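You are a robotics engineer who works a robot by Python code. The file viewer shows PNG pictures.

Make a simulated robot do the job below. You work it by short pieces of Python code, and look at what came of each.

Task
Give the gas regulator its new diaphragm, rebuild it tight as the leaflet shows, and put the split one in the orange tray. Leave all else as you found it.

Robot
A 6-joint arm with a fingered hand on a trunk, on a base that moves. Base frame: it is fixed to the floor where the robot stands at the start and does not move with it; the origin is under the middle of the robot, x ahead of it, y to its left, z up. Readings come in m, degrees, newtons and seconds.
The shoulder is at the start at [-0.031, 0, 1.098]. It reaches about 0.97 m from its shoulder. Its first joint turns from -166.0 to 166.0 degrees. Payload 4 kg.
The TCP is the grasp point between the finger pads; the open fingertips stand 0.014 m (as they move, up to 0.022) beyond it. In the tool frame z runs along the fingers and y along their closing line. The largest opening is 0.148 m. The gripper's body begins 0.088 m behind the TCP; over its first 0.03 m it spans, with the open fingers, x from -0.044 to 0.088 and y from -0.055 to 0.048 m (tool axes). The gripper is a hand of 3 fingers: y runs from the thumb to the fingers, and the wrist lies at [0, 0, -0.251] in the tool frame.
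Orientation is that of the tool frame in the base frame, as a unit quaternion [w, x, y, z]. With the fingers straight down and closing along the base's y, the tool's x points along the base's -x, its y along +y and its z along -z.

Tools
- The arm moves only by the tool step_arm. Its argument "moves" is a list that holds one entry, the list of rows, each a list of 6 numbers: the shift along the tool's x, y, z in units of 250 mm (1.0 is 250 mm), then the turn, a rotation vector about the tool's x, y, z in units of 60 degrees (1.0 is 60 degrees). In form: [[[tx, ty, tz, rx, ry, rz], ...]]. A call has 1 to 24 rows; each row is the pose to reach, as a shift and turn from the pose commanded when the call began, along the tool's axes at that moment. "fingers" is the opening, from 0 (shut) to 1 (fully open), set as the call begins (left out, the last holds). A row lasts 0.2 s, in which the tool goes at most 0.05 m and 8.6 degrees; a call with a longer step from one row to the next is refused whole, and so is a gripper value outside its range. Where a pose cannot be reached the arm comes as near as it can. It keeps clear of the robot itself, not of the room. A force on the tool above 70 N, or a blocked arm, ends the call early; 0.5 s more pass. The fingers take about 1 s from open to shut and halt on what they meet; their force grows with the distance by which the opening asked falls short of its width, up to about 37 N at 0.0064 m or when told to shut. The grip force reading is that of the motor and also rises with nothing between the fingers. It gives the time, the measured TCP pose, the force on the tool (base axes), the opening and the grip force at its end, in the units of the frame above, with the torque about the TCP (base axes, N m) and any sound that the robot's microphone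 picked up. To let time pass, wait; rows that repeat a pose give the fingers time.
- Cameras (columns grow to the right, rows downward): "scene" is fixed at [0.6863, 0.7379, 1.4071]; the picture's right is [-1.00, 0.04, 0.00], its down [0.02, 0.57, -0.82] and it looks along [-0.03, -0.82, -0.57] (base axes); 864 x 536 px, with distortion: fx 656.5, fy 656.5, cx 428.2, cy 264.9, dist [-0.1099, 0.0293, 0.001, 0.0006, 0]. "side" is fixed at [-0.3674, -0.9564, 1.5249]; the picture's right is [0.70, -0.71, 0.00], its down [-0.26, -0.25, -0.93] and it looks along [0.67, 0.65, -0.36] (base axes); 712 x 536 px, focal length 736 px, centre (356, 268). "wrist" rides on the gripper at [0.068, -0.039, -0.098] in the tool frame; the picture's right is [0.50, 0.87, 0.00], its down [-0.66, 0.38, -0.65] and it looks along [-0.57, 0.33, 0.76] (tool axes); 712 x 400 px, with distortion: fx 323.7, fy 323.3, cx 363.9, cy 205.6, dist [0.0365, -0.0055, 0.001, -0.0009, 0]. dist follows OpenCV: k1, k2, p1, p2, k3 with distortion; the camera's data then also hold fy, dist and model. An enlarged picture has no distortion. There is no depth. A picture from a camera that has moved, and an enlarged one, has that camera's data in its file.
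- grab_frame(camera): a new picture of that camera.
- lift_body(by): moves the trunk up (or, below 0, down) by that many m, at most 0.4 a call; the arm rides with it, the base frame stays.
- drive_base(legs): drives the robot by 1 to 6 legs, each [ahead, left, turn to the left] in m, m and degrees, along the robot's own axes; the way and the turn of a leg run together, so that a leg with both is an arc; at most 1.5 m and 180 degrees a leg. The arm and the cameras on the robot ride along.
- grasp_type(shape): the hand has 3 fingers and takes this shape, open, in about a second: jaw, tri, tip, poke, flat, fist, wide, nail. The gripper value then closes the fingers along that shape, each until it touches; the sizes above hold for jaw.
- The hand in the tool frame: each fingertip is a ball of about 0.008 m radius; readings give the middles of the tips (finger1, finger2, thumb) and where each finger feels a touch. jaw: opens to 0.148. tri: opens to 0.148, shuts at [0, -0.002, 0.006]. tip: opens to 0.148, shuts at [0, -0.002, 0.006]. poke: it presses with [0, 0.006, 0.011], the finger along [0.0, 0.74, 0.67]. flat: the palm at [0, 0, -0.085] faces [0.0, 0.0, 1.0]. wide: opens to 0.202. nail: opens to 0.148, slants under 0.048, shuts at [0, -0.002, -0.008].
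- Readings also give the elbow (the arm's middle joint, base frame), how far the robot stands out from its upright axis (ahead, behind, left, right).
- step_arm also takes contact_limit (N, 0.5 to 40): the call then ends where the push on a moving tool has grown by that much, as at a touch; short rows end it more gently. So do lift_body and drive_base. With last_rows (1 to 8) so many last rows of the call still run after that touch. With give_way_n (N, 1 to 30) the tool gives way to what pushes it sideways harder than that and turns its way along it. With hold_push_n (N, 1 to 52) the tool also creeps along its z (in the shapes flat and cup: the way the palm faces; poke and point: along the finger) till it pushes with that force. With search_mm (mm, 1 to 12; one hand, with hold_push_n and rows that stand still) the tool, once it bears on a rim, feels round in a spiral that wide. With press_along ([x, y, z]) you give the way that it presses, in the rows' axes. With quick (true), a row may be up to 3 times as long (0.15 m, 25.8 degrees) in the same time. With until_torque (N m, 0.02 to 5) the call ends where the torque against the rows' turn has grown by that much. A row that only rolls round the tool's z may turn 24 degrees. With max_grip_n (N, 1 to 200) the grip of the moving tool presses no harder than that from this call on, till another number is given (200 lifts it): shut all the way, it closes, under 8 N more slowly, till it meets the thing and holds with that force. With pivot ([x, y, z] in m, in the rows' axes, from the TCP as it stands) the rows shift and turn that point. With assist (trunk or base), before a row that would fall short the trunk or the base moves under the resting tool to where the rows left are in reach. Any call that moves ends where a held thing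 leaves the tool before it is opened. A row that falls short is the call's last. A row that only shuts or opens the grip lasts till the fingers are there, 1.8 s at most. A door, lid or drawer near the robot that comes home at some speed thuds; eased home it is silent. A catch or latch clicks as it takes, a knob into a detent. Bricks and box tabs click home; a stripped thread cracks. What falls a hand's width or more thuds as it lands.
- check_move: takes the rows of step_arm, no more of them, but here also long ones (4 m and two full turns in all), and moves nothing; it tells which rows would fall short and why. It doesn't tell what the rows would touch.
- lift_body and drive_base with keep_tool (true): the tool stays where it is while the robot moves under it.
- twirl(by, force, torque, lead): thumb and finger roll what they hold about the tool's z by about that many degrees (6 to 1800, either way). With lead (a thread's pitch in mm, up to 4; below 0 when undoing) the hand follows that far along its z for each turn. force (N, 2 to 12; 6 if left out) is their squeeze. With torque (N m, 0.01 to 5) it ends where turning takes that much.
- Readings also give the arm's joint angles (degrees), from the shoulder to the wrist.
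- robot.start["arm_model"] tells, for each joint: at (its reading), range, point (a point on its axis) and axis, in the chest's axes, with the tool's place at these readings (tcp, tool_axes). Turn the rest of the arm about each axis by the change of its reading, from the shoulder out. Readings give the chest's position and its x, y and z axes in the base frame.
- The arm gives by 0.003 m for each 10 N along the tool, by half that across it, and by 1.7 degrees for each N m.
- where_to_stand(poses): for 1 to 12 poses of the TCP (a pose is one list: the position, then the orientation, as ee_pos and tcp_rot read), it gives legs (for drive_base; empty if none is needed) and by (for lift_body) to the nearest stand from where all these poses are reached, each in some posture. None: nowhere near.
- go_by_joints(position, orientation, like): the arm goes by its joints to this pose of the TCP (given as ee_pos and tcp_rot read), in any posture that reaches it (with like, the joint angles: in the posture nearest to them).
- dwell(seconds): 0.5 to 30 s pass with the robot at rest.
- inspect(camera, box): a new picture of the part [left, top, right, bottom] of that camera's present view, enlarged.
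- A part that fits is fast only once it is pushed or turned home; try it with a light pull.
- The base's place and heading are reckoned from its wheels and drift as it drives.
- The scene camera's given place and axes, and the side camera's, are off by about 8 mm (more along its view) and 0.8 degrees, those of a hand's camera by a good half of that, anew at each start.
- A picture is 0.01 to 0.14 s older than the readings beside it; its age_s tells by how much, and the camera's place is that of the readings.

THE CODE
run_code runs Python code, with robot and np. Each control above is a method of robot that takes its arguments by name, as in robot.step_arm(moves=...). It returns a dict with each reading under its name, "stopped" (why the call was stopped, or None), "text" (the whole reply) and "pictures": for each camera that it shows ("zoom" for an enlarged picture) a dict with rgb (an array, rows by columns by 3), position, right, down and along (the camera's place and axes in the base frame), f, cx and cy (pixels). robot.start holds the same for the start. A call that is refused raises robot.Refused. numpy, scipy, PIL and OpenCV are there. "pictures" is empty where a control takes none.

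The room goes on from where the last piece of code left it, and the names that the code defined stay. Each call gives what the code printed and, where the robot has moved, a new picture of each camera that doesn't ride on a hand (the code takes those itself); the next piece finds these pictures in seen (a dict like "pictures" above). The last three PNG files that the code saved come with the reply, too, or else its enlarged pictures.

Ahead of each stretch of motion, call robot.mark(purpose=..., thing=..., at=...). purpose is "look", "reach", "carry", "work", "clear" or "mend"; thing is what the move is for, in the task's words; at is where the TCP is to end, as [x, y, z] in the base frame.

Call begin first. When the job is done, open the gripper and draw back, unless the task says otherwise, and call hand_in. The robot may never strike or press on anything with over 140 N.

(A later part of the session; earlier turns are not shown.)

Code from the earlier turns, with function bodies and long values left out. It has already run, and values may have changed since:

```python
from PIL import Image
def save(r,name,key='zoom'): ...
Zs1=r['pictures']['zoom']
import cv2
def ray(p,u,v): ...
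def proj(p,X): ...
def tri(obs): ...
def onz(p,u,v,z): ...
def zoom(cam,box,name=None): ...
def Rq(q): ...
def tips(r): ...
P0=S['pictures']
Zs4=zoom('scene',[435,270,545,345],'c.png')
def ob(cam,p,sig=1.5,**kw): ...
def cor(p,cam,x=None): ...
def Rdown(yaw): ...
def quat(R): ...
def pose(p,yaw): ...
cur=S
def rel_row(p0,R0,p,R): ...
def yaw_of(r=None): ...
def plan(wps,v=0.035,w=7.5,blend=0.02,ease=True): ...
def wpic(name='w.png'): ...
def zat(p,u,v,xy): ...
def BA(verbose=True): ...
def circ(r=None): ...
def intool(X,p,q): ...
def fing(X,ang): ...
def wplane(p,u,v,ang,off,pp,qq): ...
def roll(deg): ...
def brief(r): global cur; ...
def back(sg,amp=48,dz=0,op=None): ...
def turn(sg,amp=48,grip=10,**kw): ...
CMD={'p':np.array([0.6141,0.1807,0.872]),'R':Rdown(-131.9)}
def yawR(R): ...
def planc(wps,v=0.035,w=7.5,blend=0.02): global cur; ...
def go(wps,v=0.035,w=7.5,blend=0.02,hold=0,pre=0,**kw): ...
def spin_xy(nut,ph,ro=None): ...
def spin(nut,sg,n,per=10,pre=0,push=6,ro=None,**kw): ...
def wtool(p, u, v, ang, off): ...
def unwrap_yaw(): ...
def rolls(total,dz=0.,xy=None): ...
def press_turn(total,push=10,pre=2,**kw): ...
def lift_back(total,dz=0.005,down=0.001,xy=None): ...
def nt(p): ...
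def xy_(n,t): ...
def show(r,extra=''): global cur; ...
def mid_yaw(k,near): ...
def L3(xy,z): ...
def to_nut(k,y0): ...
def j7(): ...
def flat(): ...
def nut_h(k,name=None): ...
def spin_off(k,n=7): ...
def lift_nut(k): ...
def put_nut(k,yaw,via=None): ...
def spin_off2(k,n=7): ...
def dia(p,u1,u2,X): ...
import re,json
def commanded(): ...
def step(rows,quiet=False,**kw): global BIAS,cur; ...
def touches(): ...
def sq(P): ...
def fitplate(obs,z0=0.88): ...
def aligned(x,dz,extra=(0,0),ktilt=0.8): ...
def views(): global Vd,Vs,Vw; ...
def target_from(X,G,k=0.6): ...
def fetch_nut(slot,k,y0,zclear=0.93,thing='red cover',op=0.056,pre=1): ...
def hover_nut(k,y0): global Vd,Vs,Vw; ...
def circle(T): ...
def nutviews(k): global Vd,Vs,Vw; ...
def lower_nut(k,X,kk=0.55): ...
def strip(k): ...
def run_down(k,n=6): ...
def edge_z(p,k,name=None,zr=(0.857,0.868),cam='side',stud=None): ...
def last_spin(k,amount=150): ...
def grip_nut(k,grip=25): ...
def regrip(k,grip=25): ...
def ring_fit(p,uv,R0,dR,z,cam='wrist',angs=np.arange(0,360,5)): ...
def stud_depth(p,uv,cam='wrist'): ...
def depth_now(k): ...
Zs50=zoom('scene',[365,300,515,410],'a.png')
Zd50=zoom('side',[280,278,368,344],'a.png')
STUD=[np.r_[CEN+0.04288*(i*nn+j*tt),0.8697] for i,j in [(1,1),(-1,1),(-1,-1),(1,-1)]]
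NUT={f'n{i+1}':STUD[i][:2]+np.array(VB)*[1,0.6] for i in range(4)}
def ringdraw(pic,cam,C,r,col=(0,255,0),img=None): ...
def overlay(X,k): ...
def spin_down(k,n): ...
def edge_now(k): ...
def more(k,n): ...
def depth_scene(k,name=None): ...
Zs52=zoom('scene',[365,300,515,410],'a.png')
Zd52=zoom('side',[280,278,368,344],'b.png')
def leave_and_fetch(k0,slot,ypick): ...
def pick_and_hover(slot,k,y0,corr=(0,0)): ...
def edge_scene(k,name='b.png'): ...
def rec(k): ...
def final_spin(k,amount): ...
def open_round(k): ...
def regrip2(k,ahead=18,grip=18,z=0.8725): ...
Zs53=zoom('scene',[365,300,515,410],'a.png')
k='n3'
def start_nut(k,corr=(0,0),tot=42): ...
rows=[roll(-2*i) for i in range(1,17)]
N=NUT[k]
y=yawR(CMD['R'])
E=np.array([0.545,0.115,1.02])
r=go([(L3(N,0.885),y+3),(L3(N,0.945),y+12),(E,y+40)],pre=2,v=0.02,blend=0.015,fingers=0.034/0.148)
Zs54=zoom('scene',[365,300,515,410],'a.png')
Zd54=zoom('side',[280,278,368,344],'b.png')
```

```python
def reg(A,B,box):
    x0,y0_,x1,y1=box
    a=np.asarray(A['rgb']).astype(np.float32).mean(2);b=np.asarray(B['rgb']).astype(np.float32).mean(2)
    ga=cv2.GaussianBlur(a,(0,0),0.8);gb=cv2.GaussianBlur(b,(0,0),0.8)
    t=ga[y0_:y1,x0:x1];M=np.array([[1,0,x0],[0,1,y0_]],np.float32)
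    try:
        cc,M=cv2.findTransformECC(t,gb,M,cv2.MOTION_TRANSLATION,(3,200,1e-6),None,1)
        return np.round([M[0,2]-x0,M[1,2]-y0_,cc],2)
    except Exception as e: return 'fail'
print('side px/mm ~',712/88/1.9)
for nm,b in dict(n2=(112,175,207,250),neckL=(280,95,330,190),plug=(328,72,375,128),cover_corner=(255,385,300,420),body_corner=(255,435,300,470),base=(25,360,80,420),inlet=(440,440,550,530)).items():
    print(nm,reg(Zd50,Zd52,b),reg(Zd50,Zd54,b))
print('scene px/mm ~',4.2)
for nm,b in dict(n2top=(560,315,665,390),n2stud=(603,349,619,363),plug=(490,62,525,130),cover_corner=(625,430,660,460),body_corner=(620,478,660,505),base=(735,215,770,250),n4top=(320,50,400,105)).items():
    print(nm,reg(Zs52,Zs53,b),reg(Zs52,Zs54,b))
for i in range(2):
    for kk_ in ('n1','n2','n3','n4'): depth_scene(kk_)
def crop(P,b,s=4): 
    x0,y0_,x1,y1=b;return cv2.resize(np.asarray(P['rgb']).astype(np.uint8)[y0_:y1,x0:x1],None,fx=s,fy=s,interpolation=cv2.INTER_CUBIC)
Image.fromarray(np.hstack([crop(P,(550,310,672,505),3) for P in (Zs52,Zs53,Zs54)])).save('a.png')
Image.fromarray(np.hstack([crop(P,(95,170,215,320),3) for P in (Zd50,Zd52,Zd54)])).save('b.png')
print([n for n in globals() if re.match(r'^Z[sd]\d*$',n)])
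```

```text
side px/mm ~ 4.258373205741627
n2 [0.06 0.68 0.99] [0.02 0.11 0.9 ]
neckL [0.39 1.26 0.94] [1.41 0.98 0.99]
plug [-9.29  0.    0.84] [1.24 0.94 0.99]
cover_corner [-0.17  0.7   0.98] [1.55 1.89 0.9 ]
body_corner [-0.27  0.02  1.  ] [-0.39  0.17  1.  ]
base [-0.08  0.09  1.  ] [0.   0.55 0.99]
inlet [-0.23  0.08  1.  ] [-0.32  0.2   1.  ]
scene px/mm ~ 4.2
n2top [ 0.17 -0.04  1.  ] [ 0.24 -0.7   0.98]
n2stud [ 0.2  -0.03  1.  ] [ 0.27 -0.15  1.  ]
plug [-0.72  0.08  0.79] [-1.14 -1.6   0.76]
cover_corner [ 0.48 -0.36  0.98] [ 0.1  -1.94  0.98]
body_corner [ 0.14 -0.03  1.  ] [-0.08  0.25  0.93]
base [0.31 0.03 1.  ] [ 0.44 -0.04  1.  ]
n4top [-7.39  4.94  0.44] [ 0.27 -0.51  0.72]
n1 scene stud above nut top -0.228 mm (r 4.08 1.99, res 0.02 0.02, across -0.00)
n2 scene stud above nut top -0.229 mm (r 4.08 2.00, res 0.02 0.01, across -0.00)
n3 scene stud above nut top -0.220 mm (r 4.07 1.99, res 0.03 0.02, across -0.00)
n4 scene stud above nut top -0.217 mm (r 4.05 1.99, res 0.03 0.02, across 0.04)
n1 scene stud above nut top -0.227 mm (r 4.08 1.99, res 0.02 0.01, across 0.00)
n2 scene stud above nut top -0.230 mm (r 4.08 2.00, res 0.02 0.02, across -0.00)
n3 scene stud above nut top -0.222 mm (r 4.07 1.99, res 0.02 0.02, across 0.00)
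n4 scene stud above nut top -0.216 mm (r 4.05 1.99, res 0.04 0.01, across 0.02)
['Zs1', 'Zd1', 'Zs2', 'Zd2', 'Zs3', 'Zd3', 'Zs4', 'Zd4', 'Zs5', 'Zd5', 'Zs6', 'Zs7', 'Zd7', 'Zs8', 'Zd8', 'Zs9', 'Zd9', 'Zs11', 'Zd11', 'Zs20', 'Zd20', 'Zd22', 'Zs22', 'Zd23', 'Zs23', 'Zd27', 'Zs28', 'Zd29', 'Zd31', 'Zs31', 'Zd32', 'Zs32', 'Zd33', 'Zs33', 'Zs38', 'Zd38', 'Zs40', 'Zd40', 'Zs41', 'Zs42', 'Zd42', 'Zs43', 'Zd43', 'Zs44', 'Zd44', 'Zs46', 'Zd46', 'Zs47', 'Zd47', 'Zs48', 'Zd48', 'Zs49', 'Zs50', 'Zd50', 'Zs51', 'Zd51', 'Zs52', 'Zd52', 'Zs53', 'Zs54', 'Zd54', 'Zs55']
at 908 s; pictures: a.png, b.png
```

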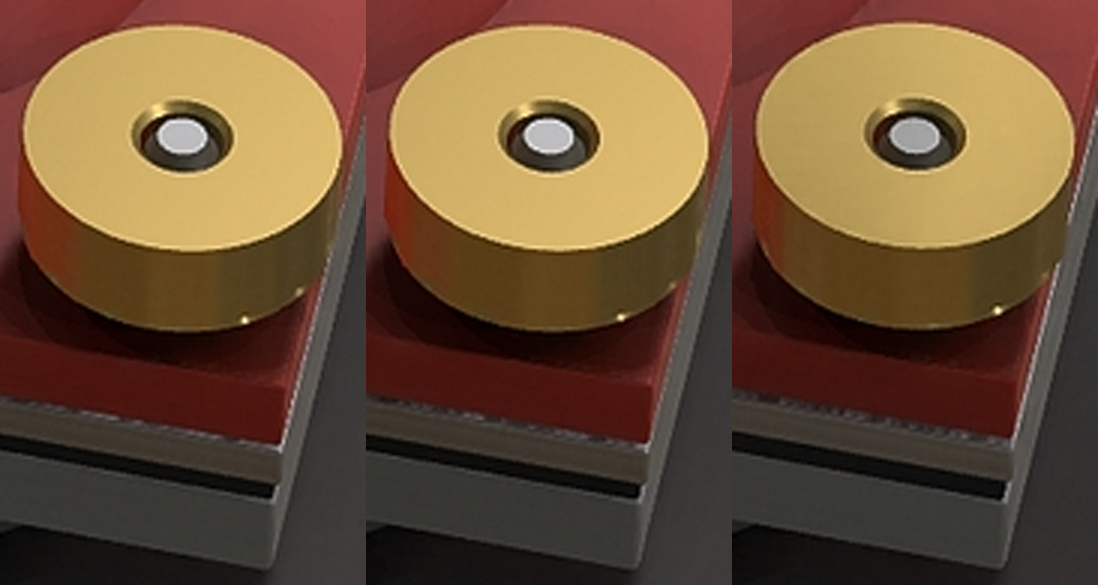

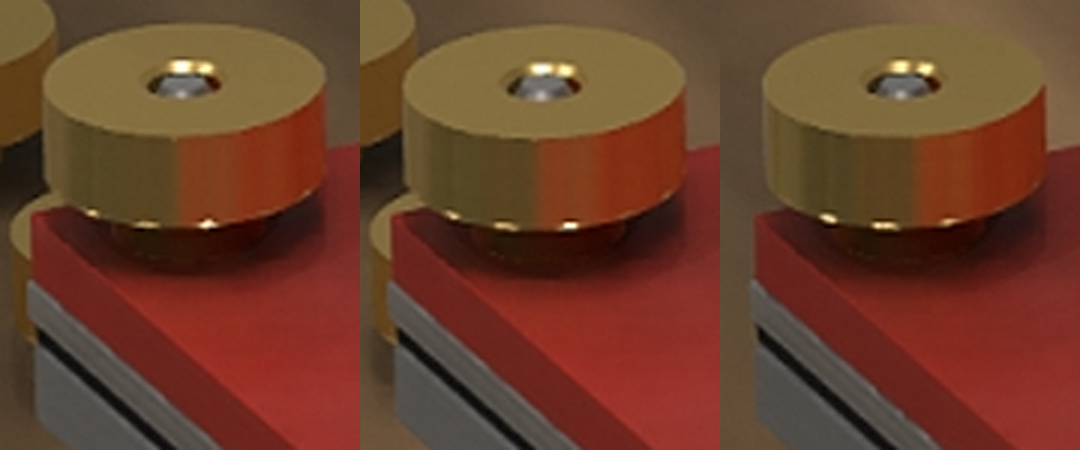

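```python
for n in ['Zs1','Zd1','Zs2','Zd2','Zs3','Zd3','Zs4','Zd4','Zs5','Zd5']:
    P_=globals()[n];print(n,np.asarray(P_['rgb']).shape,round(P_['f']),round(P_['cx']),round(P_['cy']))
ims=[cv2.resize(np.asarray(globals()[n]['rgb']).astype(np.uint8),(432,270),interpolation=cv2.INTER_AREA) for n in ['Zs1','Zs2','Zs3','Zs4','Zs5','Zs6','Zd1','Zd2','Zd3']]
Image.fromarray(np.vstack([np.hstack(ims[i:i+3]) for i in (0,3,6)])).save('a.png')
```

```text
Zs1 (538, 864, 3) 2685 404 -185
Zd1 (536, 712, 3) 4643 520 -44
Zs2 (538, 864, 3) 3219 -1025 396
Zd2 (536, 712, 3) 4766 1333 184
Zs3 (538, 864, 3) 1995 941 -183
Zd3 (536, 712, 3) 4766 136 12
Zs4 (538, 864, 3) 4687 -11 -37
Zd4 (536, 712, 3) 5825 364 -539
Zs5 (538, 864, 3) 2012 395 276
Zd5 (536, 712, 3) 2438 70 -103
at 908 s; pictures: a.png
```

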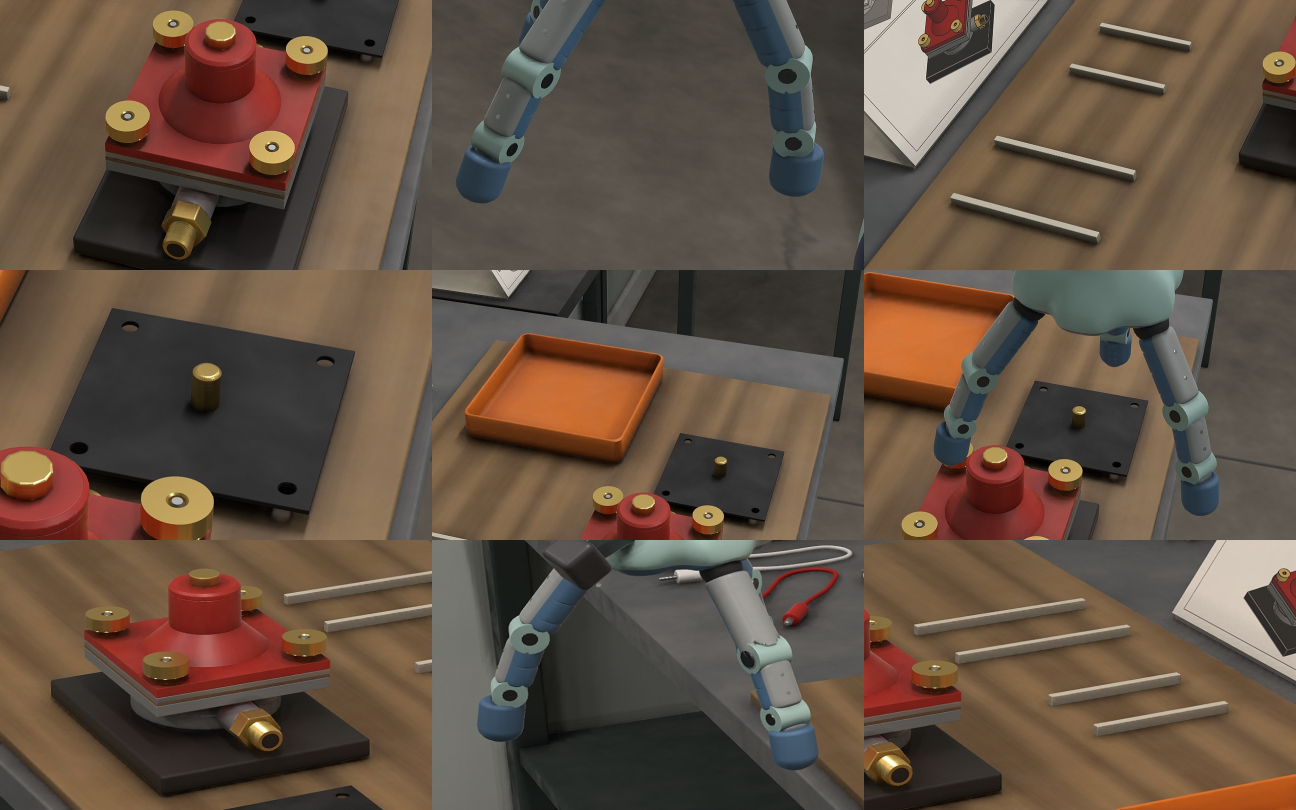

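```python
for uv in [(255,234),(544,297),(613,100),(346,47)]:
    print('start',uv,stud_depth(Zs1,uv,'scene'))
print('start n3 (larger)',stud_depth(Zs4,(354,460),'scene'))
for uv in [(267,294),(610.5,356),(672.5,130.5),(356,78)]:
    print('now',uv,stud_depth(Zs54,uv,'scene'))
def outline(p,uv,cam='scene',z=0.8697):
    X,r,e=ring_fit(p,uv,0.0125,0.0007,z,cam)
    c=cor(p,cam);g=cv2.GaussianBlur(np.asarray(p['rgb']).astype(np.float32),(0,0),1.0)
    A=np.radians(np.arange(0,360,1.));rs=np.arange(r-0.0006,r+0.0006,0.00001);out=[];wt=[]
    for a in A:
        P=np.c_[X[0]+rs*np.cos(a),X[1]+rs*np.sin(a),np.full(len(rs),z)];q=proj(c,P).astype(np.float32)
        pr=cv2.remap(g,q[:,0][None],q[:,1][None],cv2.INTER_CUBIC)[0];d=np.linalg.norm(np.diff(pr,axis=0),axis=1)**2
        out.append((d*(rs[1:]+rs[:-1])/2).sum()/d.sum()-r);wt.append(np.linalg.norm(pr[0]-pr[-1]))
    out=np.array(out)*1000;wt=np.array(wt)
    from scipy.ndimage import uniform_filter1d
    out=np.clip(out-uniform_filter1d(out,30,mode='wrap'),-0.15,0.15)
    H={n:(wt*out*np.exp(-1j*n*A)).sum()/wt.sum()*2 for n in range(10,66)}
    return H
PN={}
for kk_ in ('n1','n2','n3','n4'):
    G=STUD[int(kk_[1])-1];u,v=proj(cor(P0['scene'],'scene'),G)[0]
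    PN[kk_]=zoom('scene',[u-24,v-15,u+24,v+15]);uv=proj(cor(PN[kk_],'scene'),G)[0]
    H=outline(PN[kk_],uv);top=sorted(H,key=lambda n:-abs(H[n]))[:3]
    print(kk_,[(n,round(abs(H[n]),3),round((-np.degrees(np.angle(H[n]))/n)%(360/n),1)) for n in top])
Image.fromarray(np.vstack([np.hstack([np.asarray(PN[a]['rgb']).astype(np.uint8)[120:500,250:640] for a in row]) for row in (('n4','n3'),('n1','n2'))])).save('a.png')
```

```text
start (255, 234) stud above nut top -0.490 mm (r 3.59 2.29, res 0.06 0.02, across -0.06)
start (544, 297) stud above nut top -0.765 mm (r 3.67 2.28, res 0.10 0.03, across -0.13)
start (613, 100) stud above nut top -0.303 mm (r 4.06 2.01, res 0.03 0.03, across -0.01)
start (346, 47) stud above nut top -0.309 mm (r 4.06 2.01, res 0.04 0.02, across -0.03)
start n3 (larger) stud above nut top -0.300 mm (r 4.07 2.00, res 0.02 0.02, across 0.02)
now (267, 294) stud above nut top -0.216 mm (r 4.06 2.01, res 0.02 0.03, across 0.01)
now (610.5, 356) stud above nut top -0.198 mm (r 4.06 2.01, res 0.02 0.01, across 0.01)
now (672.5, 130.5) stud above nut top -0.203 mm (r 4.06 2.01, res 0.03 0.03, across 0.01)
now (356, 78) stud above nut top -0.234 mm (r 4.05 2.00, res 0.03 0.02, across 0.01)
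n1 [(56, np.float64(0.005), np.float64(4.6)), (45, np.float64(0.004), np.float64(7.9)), (32, np.float64(0.003), np.float64(9.4))]
n2 [(56, np.float64(0.007), np.float64(1.8)), (15, np.float64(0.005), np.float64(12.5)), (16, np.float64(0.005), np.float64(0.4))]
n3 [(19, np.float64(0.006), np.float64(2.1)), (13, np.float64(0.005), np.float64(27.1)), (17, np.float64(0.005), np.float64(0.9))]
n4 [(22, np.float64(0.008), np.float64(14.9)), (21, np.float64(0.007), np.float64(13.1)), (14, np.float64(0.007), np.float64(21.5))]
at 908 s; pictures: a.png
```

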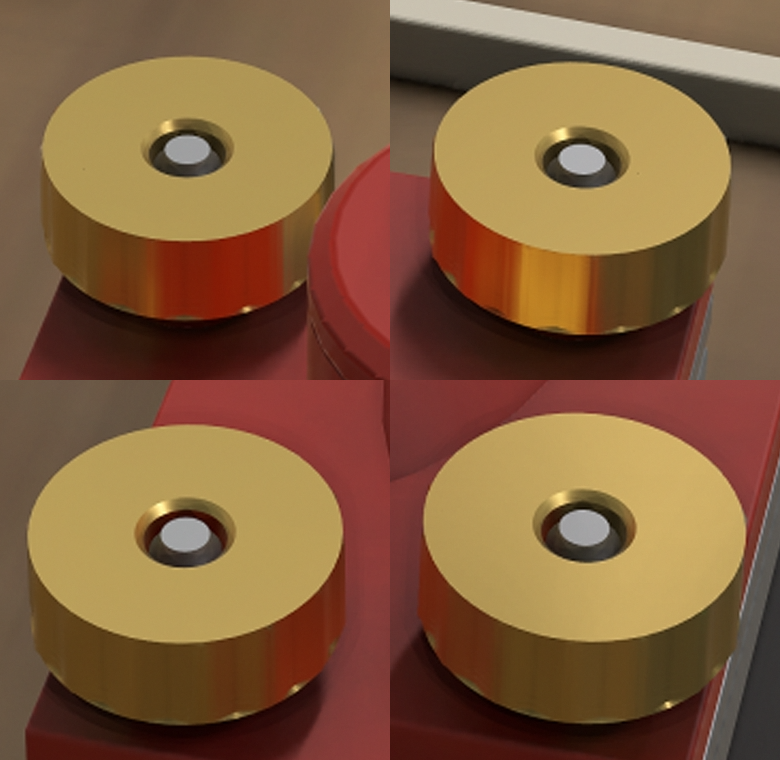

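```python
k='n3';N=NUT[k];y0=mid_yaw(k,-180)+21
robot.mark(purpose='mend',thing='nut',at=L3(N,0.872))
go([(L3(N,0.935),y0),(L3(N,0.888),y0)],v=0.03,blend=0.02)
go([(L3(N,0.8728),None)],v=0.008,hold=1,contact_limit=4);circ()
r=step([[0]*6]*3,fingers=0,max_grip_n=18);circ();print(r.get('touch'))
depth_now(k)
for kk_ in ('n1','n2','n4'): depth_scene(kk_)
```

```text
t=909.7 p=[0.5775, 0.0901, 0.8891] yaw=-160.9 tilt=0.3 F=[-0.6, 0.2, -0.3] T=[0.0, -0.03, 0.0] w=0.0349 g=0.1 j7=46.6  err=[ 0.8 -2.3  1.1]
t=910.8 p=[0.5772, 0.0914, 0.8717] yaw=-160.9 tilt=0.3 F=[-0.4, -0.3, -0.2] T=[0.03, 0.01, -0.02] w=0.0349 g=0.1 j7=46.6  err=[ 0.5 -1.  -1.1]
circle tool [-0.2062  0.5351] r 25.6 base [0.5772 0.0908 0.866 ]
t=912.4 p=[0.5771, 0.0913, 0.8714] yaw=-160.9 tilt=0.3 F=[-0.27, -0.18, 0.09] T=[0.01, 0.03, 0.01] w=0.0233 g=12.8 j7=46.6  err=[ 0.3 -0.9 -1.2]
circle tool [-0.0298 -0.5431] r 18.2 base [0.5769 0.0918 0.866 ]
[[0.0108, 0.0058, 0.0047], [-0.0113, 0.0063, 0.0049], [0.0001, -0.0135, 0.0057]]
n3 stud above nut top 0.008 mm (r 4.07 2.02, res 0.02 0.01, across 0.01)
n1 scene stud above nut top -0.051 mm (r 4.08 2.00, res 0.02 0.02, across -0.00)
n2 scene stud above nut top -0.124 mm (r 4.07 2.05, res 0.03 0.02, across -0.00)
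n4 scene stud above nut top -0.031 mm (r 4.07 2.00, res 0.02 0.02, across -0.00)
at 912 s; pictures: scene, side, c.png
```

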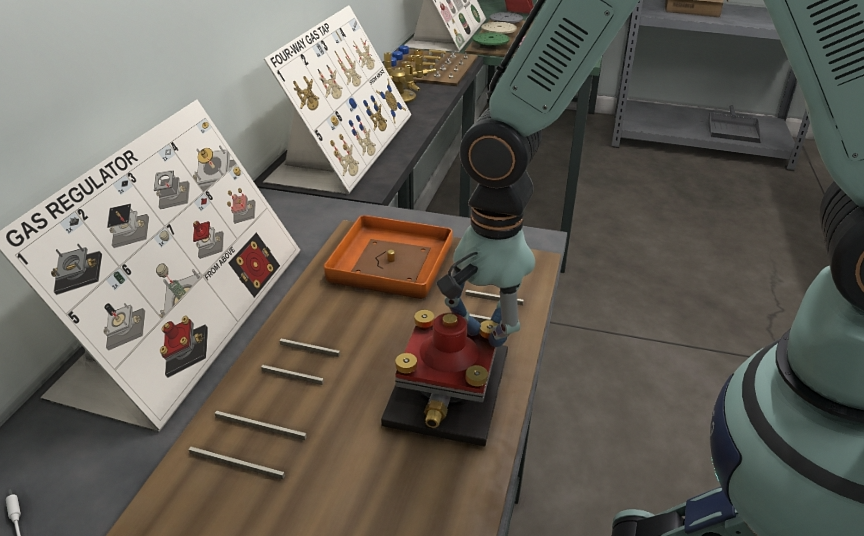

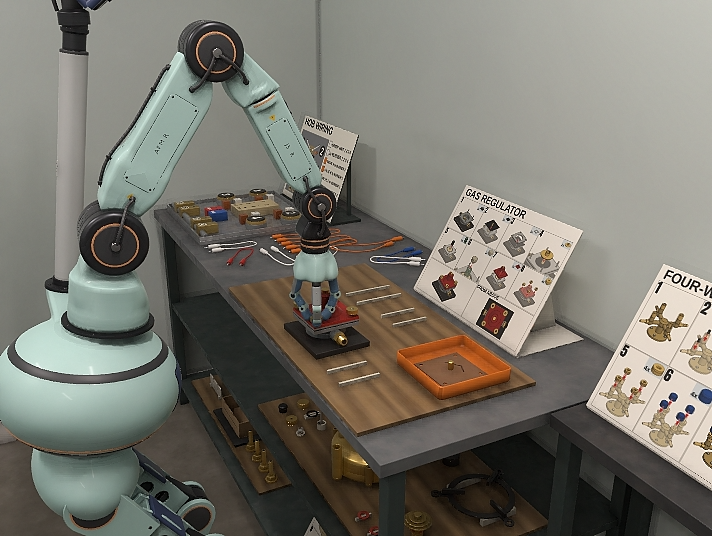

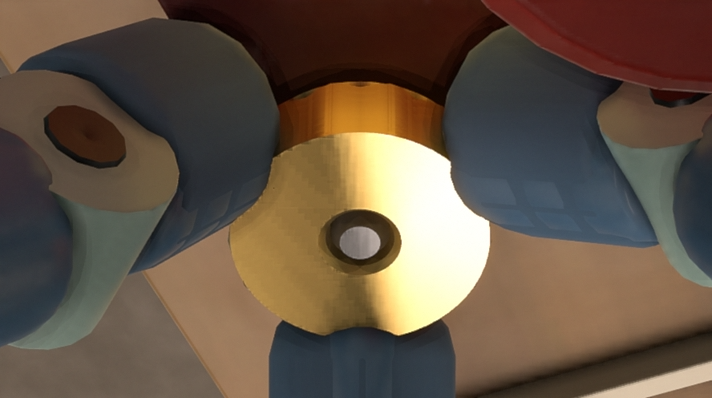

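```python
print('n2 at 650/743/818 s',[stud_depth(P_,(610.5,356),'scene')[19:28] for P_ in (Zs50,Zs52,Zs53)])
def hop(k0,k1,near,ahead=22):
    N0,N1=NUT[k0],NUT[k1];y=yawR(CMD['R']);y1=mid_yaw(k1,near)+ahead;dy=(y1-y+180)%360-180
    ym=(mid_yaw(k0,y)-y)
    robot.mark(purpose='mend',thing='nut',at=L3(N1,0.872))
    go([(L3(N0,0.885),y),(L3(N0,0.932),y+np.clip(ym,-6,6)),(L3(N1,0.932),y+dy),(L3(N1,0.888),y+dy)],pre=2,v=0.02,blend=0.01,fingers=0.033/0.148)
    go([(L3(N1,0.873),None)],v=0.008,hold=1,contact_limit=4);circ()
    r=step([[0]*6]*3,fingers=0,max_grip_n=18);circ();print(r.get('touch'));depth_now(k1);return r
k='n2';r=hop('n3','n2',-152)
```

```text
n2 at 650/743/818 s ['-0.232 mm', '0.002 mm ', '0.001 mm ']
t=916.2 p=[0.6022, 0.174, 0.8884] yaw=-129.7 tilt=0.0 F=[1.1, -0.4, 0.6] T=[0.04, -0.02, 0.04] w=0.0334 g=0.0 j7=31.6  err=[ 0.3 -0.7  0.4]
t=917.3 p=[0.6019, 0.1748, 0.874] yaw=-129.7 tilt=0.0 F=[0.3, 0.0, -1.1] T=[0.0, 0.0, 0.03] w=0.0334 g=0.0 j7=31.7  err=[-0.   0.1  1. ]
circle tool [-0.4761  0.9906] r 24.1 base [0.6024 0.1738 0.8685]
t=919.0 p=[0.602, 0.1743, 0.8737] yaw=-129.7 tilt=0.1 F=[-0.37, -0.98, 0.19] T=[-0.09, 0.02, -0.04] w=0.0225 g=18.1 j7=32.0  err=[ 0.1 -0.4  0.5]
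circle tool [ 0.0682 -0.5699] r 17.8 base [0.6016 0.1747 0.8686]
[[0.012, 0.0059, 0.0048], [-0.0124, 0.006, 0.0059], [0.0002, -0.013, 0.0041]]
n2 stud above nut top -0.005 mm (r 4.08 2.03, res 0.00 0.01, across -0.01)
at 919 s; pictures: scene, side, c.png
```

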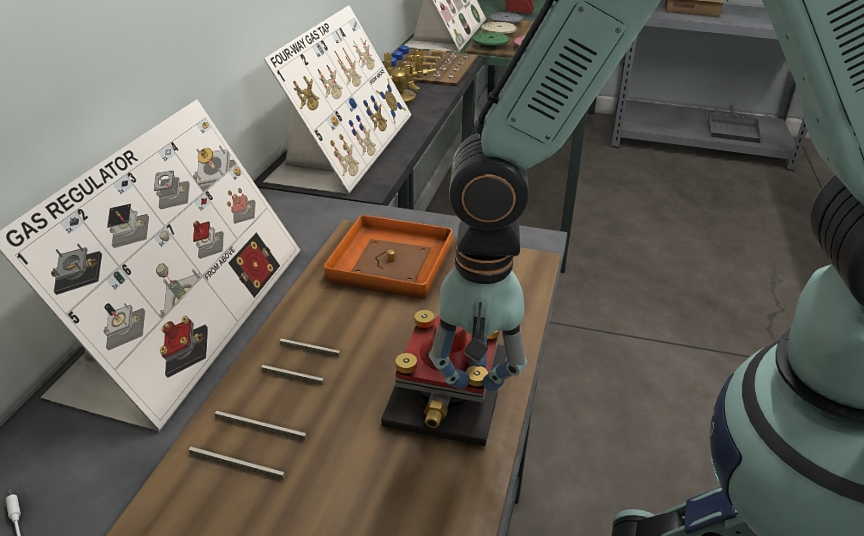

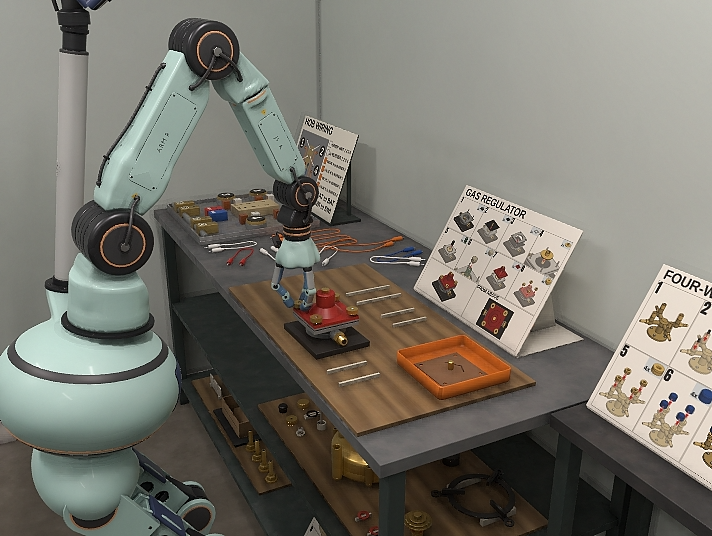

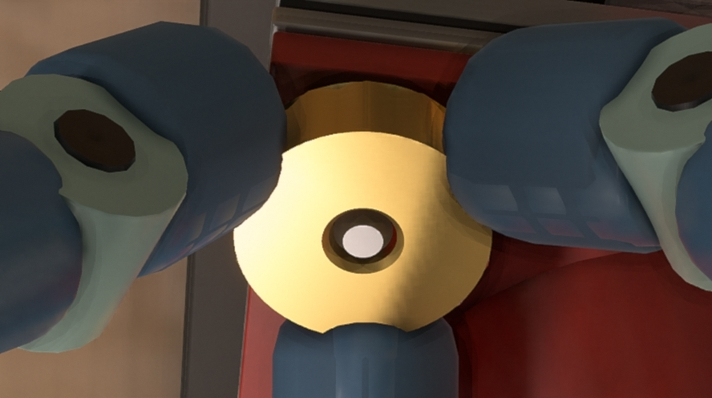

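```python
for kk_ in ('n1','n4'): depth_scene(kk_)
ya=yaw_of(cur)
rows=[roll(-1.5*i) for i in range(1,24)]
for a in rows: a[2]=0.0012/0.25
robot.mark(purpose='work',thing='nut',at=L3(NUT[k],0.872))
r=step(rows,until_torque=0.22);circ();print(r['fingertips'],'turned',round(ya-yaw_of(r),1));depth_now(k)
for kk_ in ('n1','n4'): depth_scene(kk_)
Zd56=zoom('side',[280,278,368,344],'b.png')
for nm,b in dict(cover_corner=(255,385,300,420),body_corner=(255,435,300,470),coverR=(600,305,645,340)).items():
    print(nm,reg(Zd50,Zd54,b),reg(Zd50,Zd56,b))
```

```text
n1 scene stud above nut top -0.041 mm (r 4.08 1.99, res 0.02 0.01, across 0.00)
n4 scene stud above nut top -0.033 mm (r 4.07 1.99, res 0.03 0.01, across 0.01)
t=923.1 p=[0.602, 0.1746, 0.8733] yaw=-148.1 tilt=0.5 F=[0.0, 0.0, 0.5] T=[-0.01, 0.02, 0.25] w=0.022 g=18.4 j7=51.0 stopped in row 14: the torque grew by the amount asked; the commanded pose is now the measured one err=[ 0.1 -0.1  1.3]
circle tool [-1.1998  0.817 ] r 17.8 base [0.6014 0.1732 0.868 ]
[[0.0153, 0.0076, 0.0049], [-0.0183, 0.0059, 0.007], [-0.0003, -0.017, 0.0041]] turned 18.4
n2 stud above nut top -0.049 mm (r 4.09 2.01, res 0.07 0.01, across 0.03)
n1 scene stud above nut top -0.057 mm (r 4.08 2.00, res 0.02 0.02, across -0.00)
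n4 scene stud above nut top -0.044 mm (r 4.07 1.99, res 0.03 0.02, across 0.00)
cover_corner [1.55 1.89 0.9 ] [1.72 2.35 0.91]
body_corner [-0.39  0.17  1.  ] [-0.42  0.08  1.  ]
coverR fail fail
at 923 s; pictures: scene, side, c.png, b.png
```

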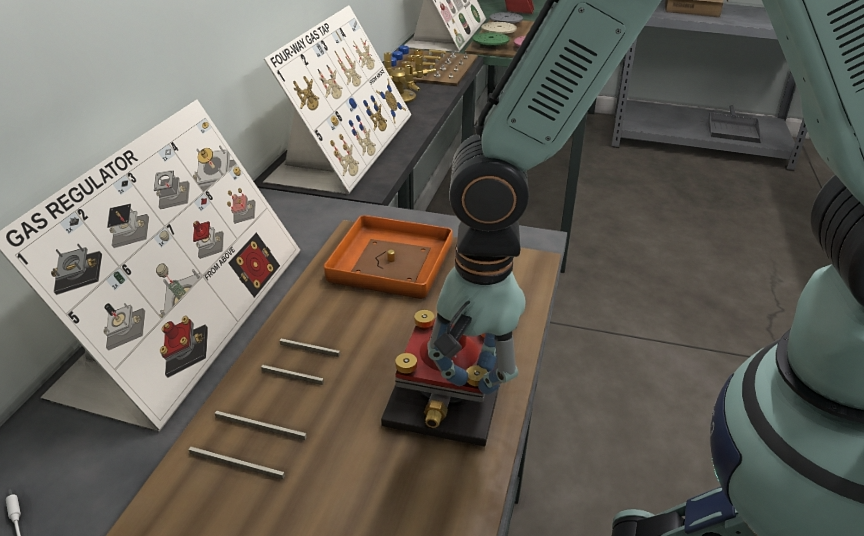

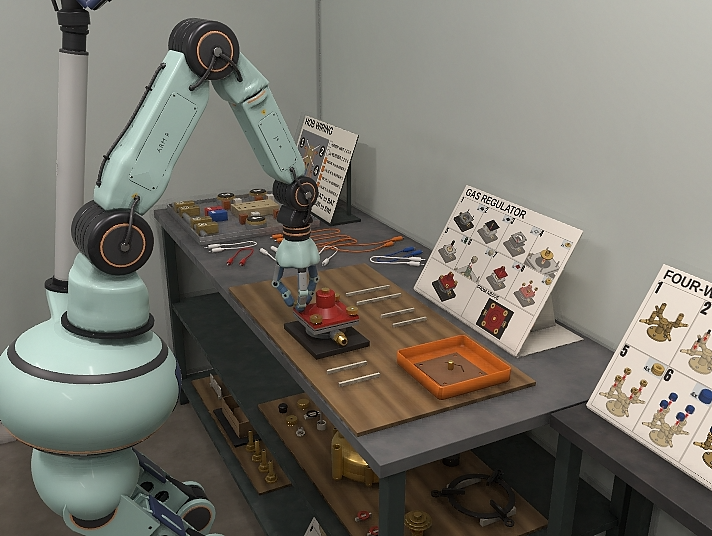

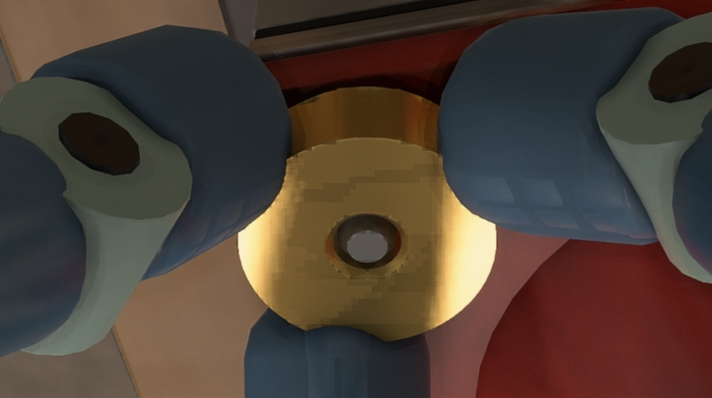

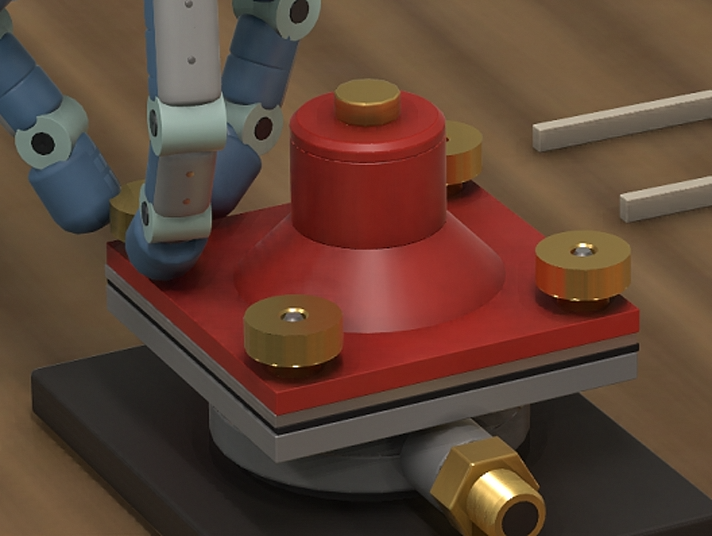

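```python
CMD['p']=np.array(cur['ee_pos'],float);CMD['R']=Rq(cur['tcp_rot'])
N=NUT[k];y=yawR(CMD['R']);E=np.array([0.555,0.21,1.04])
robot.mark(purpose='clear',thing='nut',at=list(E))
r=go([(L3(N,0.885),y),(L3(N,0.95),y)],pre=2,v=0.022,blend=0.01,fingers=0.034/0.148)
r=go([(E,y+10)],v=0.03,fingers=0.75,max_grip_n=200)
for kk_ in ('n1','n2','n3','n4'): depth_scene(kk_)
Zs57=zoom('scene',[365,300,515,410],'a.png')
Zd57=zoom('side',[280,278,368,344],'b.png')
Zl=zoom('scene',[0,95,310,435],'c.png')
cS=cor(Zs57,'scene');print(sq([onz(cS,*uv,0.8697) for uv in [(267,294),(610.5,356),(672.5,130.5),(356,78)]]))
```

```text
t=925.5 p=[0.6022, 0.1747, 0.9493] yaw=-148.4 tilt=0.4 F=[0.2, 0.8, 0.0] T=[0.0, 0.0, -0.03] w=0.033 g=0.0 j7=49.5  err=[ 0.3  0.  -0.7]
t=926.9 p=[0.5541, 0.2085, 1.0382] yaw=-138.5 tilt=0.4 F=[-1.0, 0.3, -0.4] T=[0.01, 0.0, 0.04] w=0.1097 g=0.1 j7=45.1  err=[-0.9 -1.5 -1.8]
n1 scene stud above nut top -0.231 mm (r 4.07 1.99, res 0.02 0.02, across -0.00)
n2 scene stud above nut top -0.225 mm (r 4.08 1.99, res 0.02 0.01, across -0.00)
n3 scene stud above nut top -0.230 mm (r 4.07 1.99, res 0.03 0.02, across -0.01)
n4 scene stud above nut top -0.221 mm (r 4.06 1.99, res 0.04 0.02, across 0.00)
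(array([0.6305, 0.1216]), np.float64(-17.054542874328156), np.float64(0.0858170605606094))
at 927 s; pictures: scene, side, a.png, b.png, c.png
```

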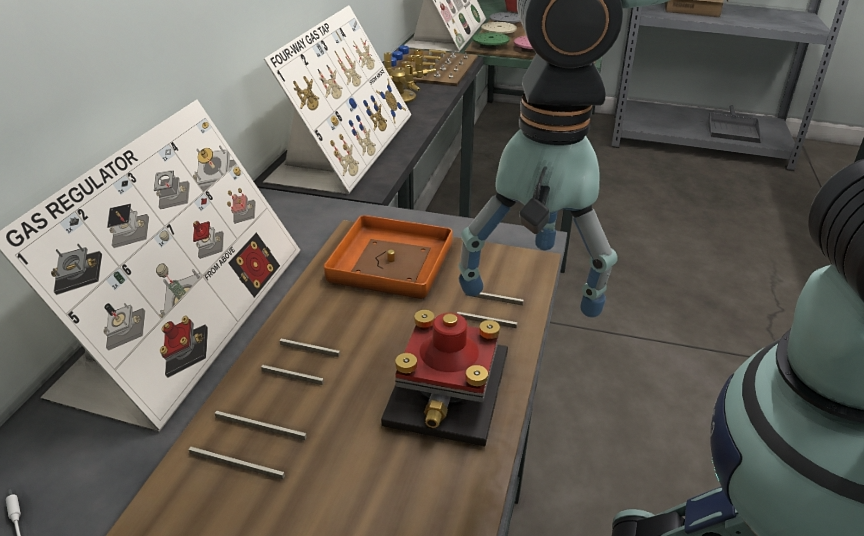

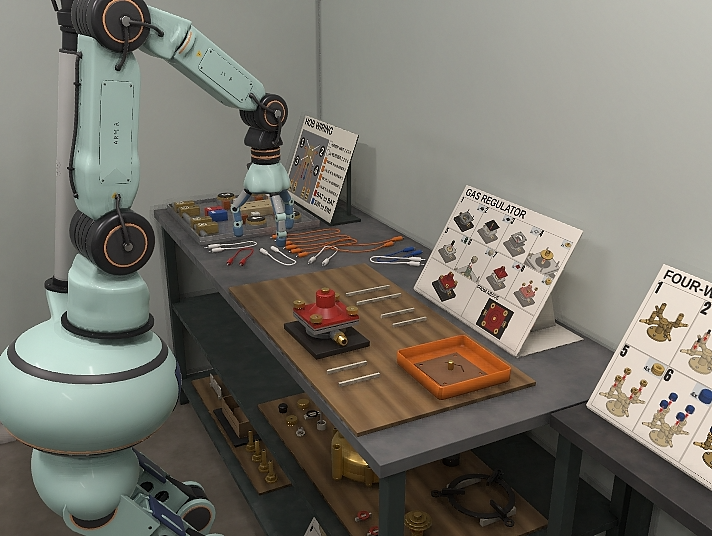

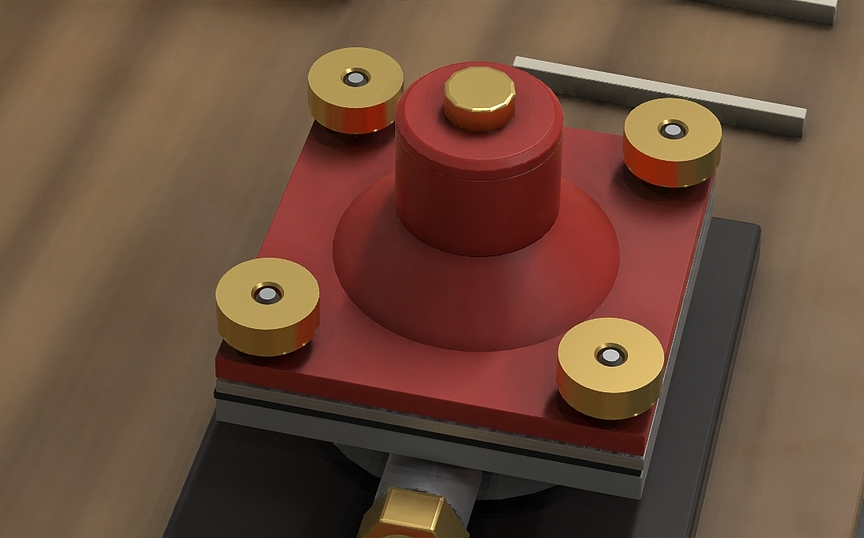

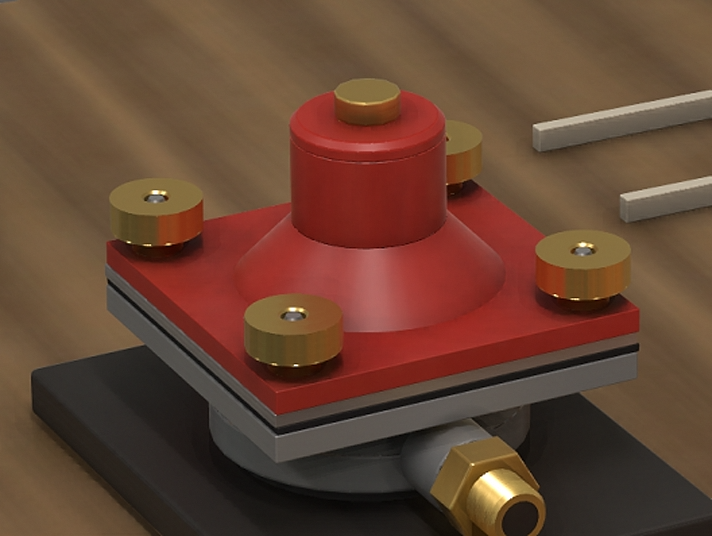

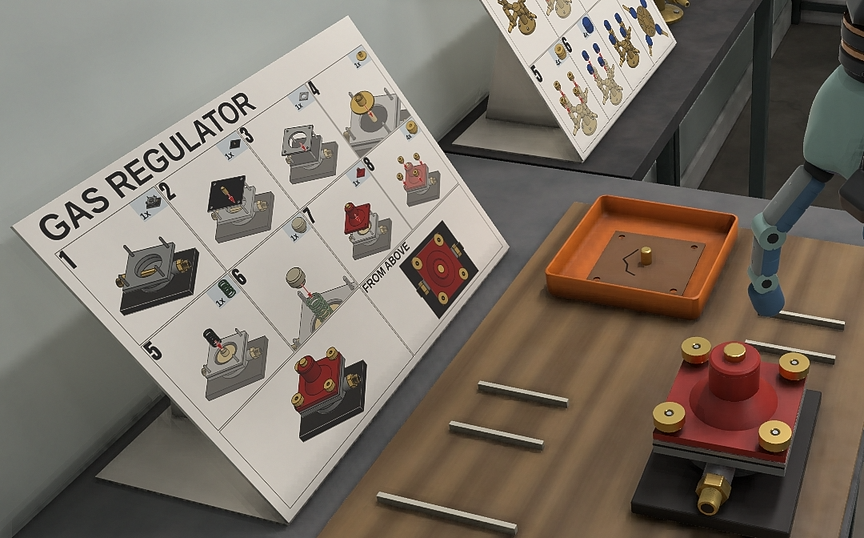

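Request:
hand_in()

```text
Handed in.
```

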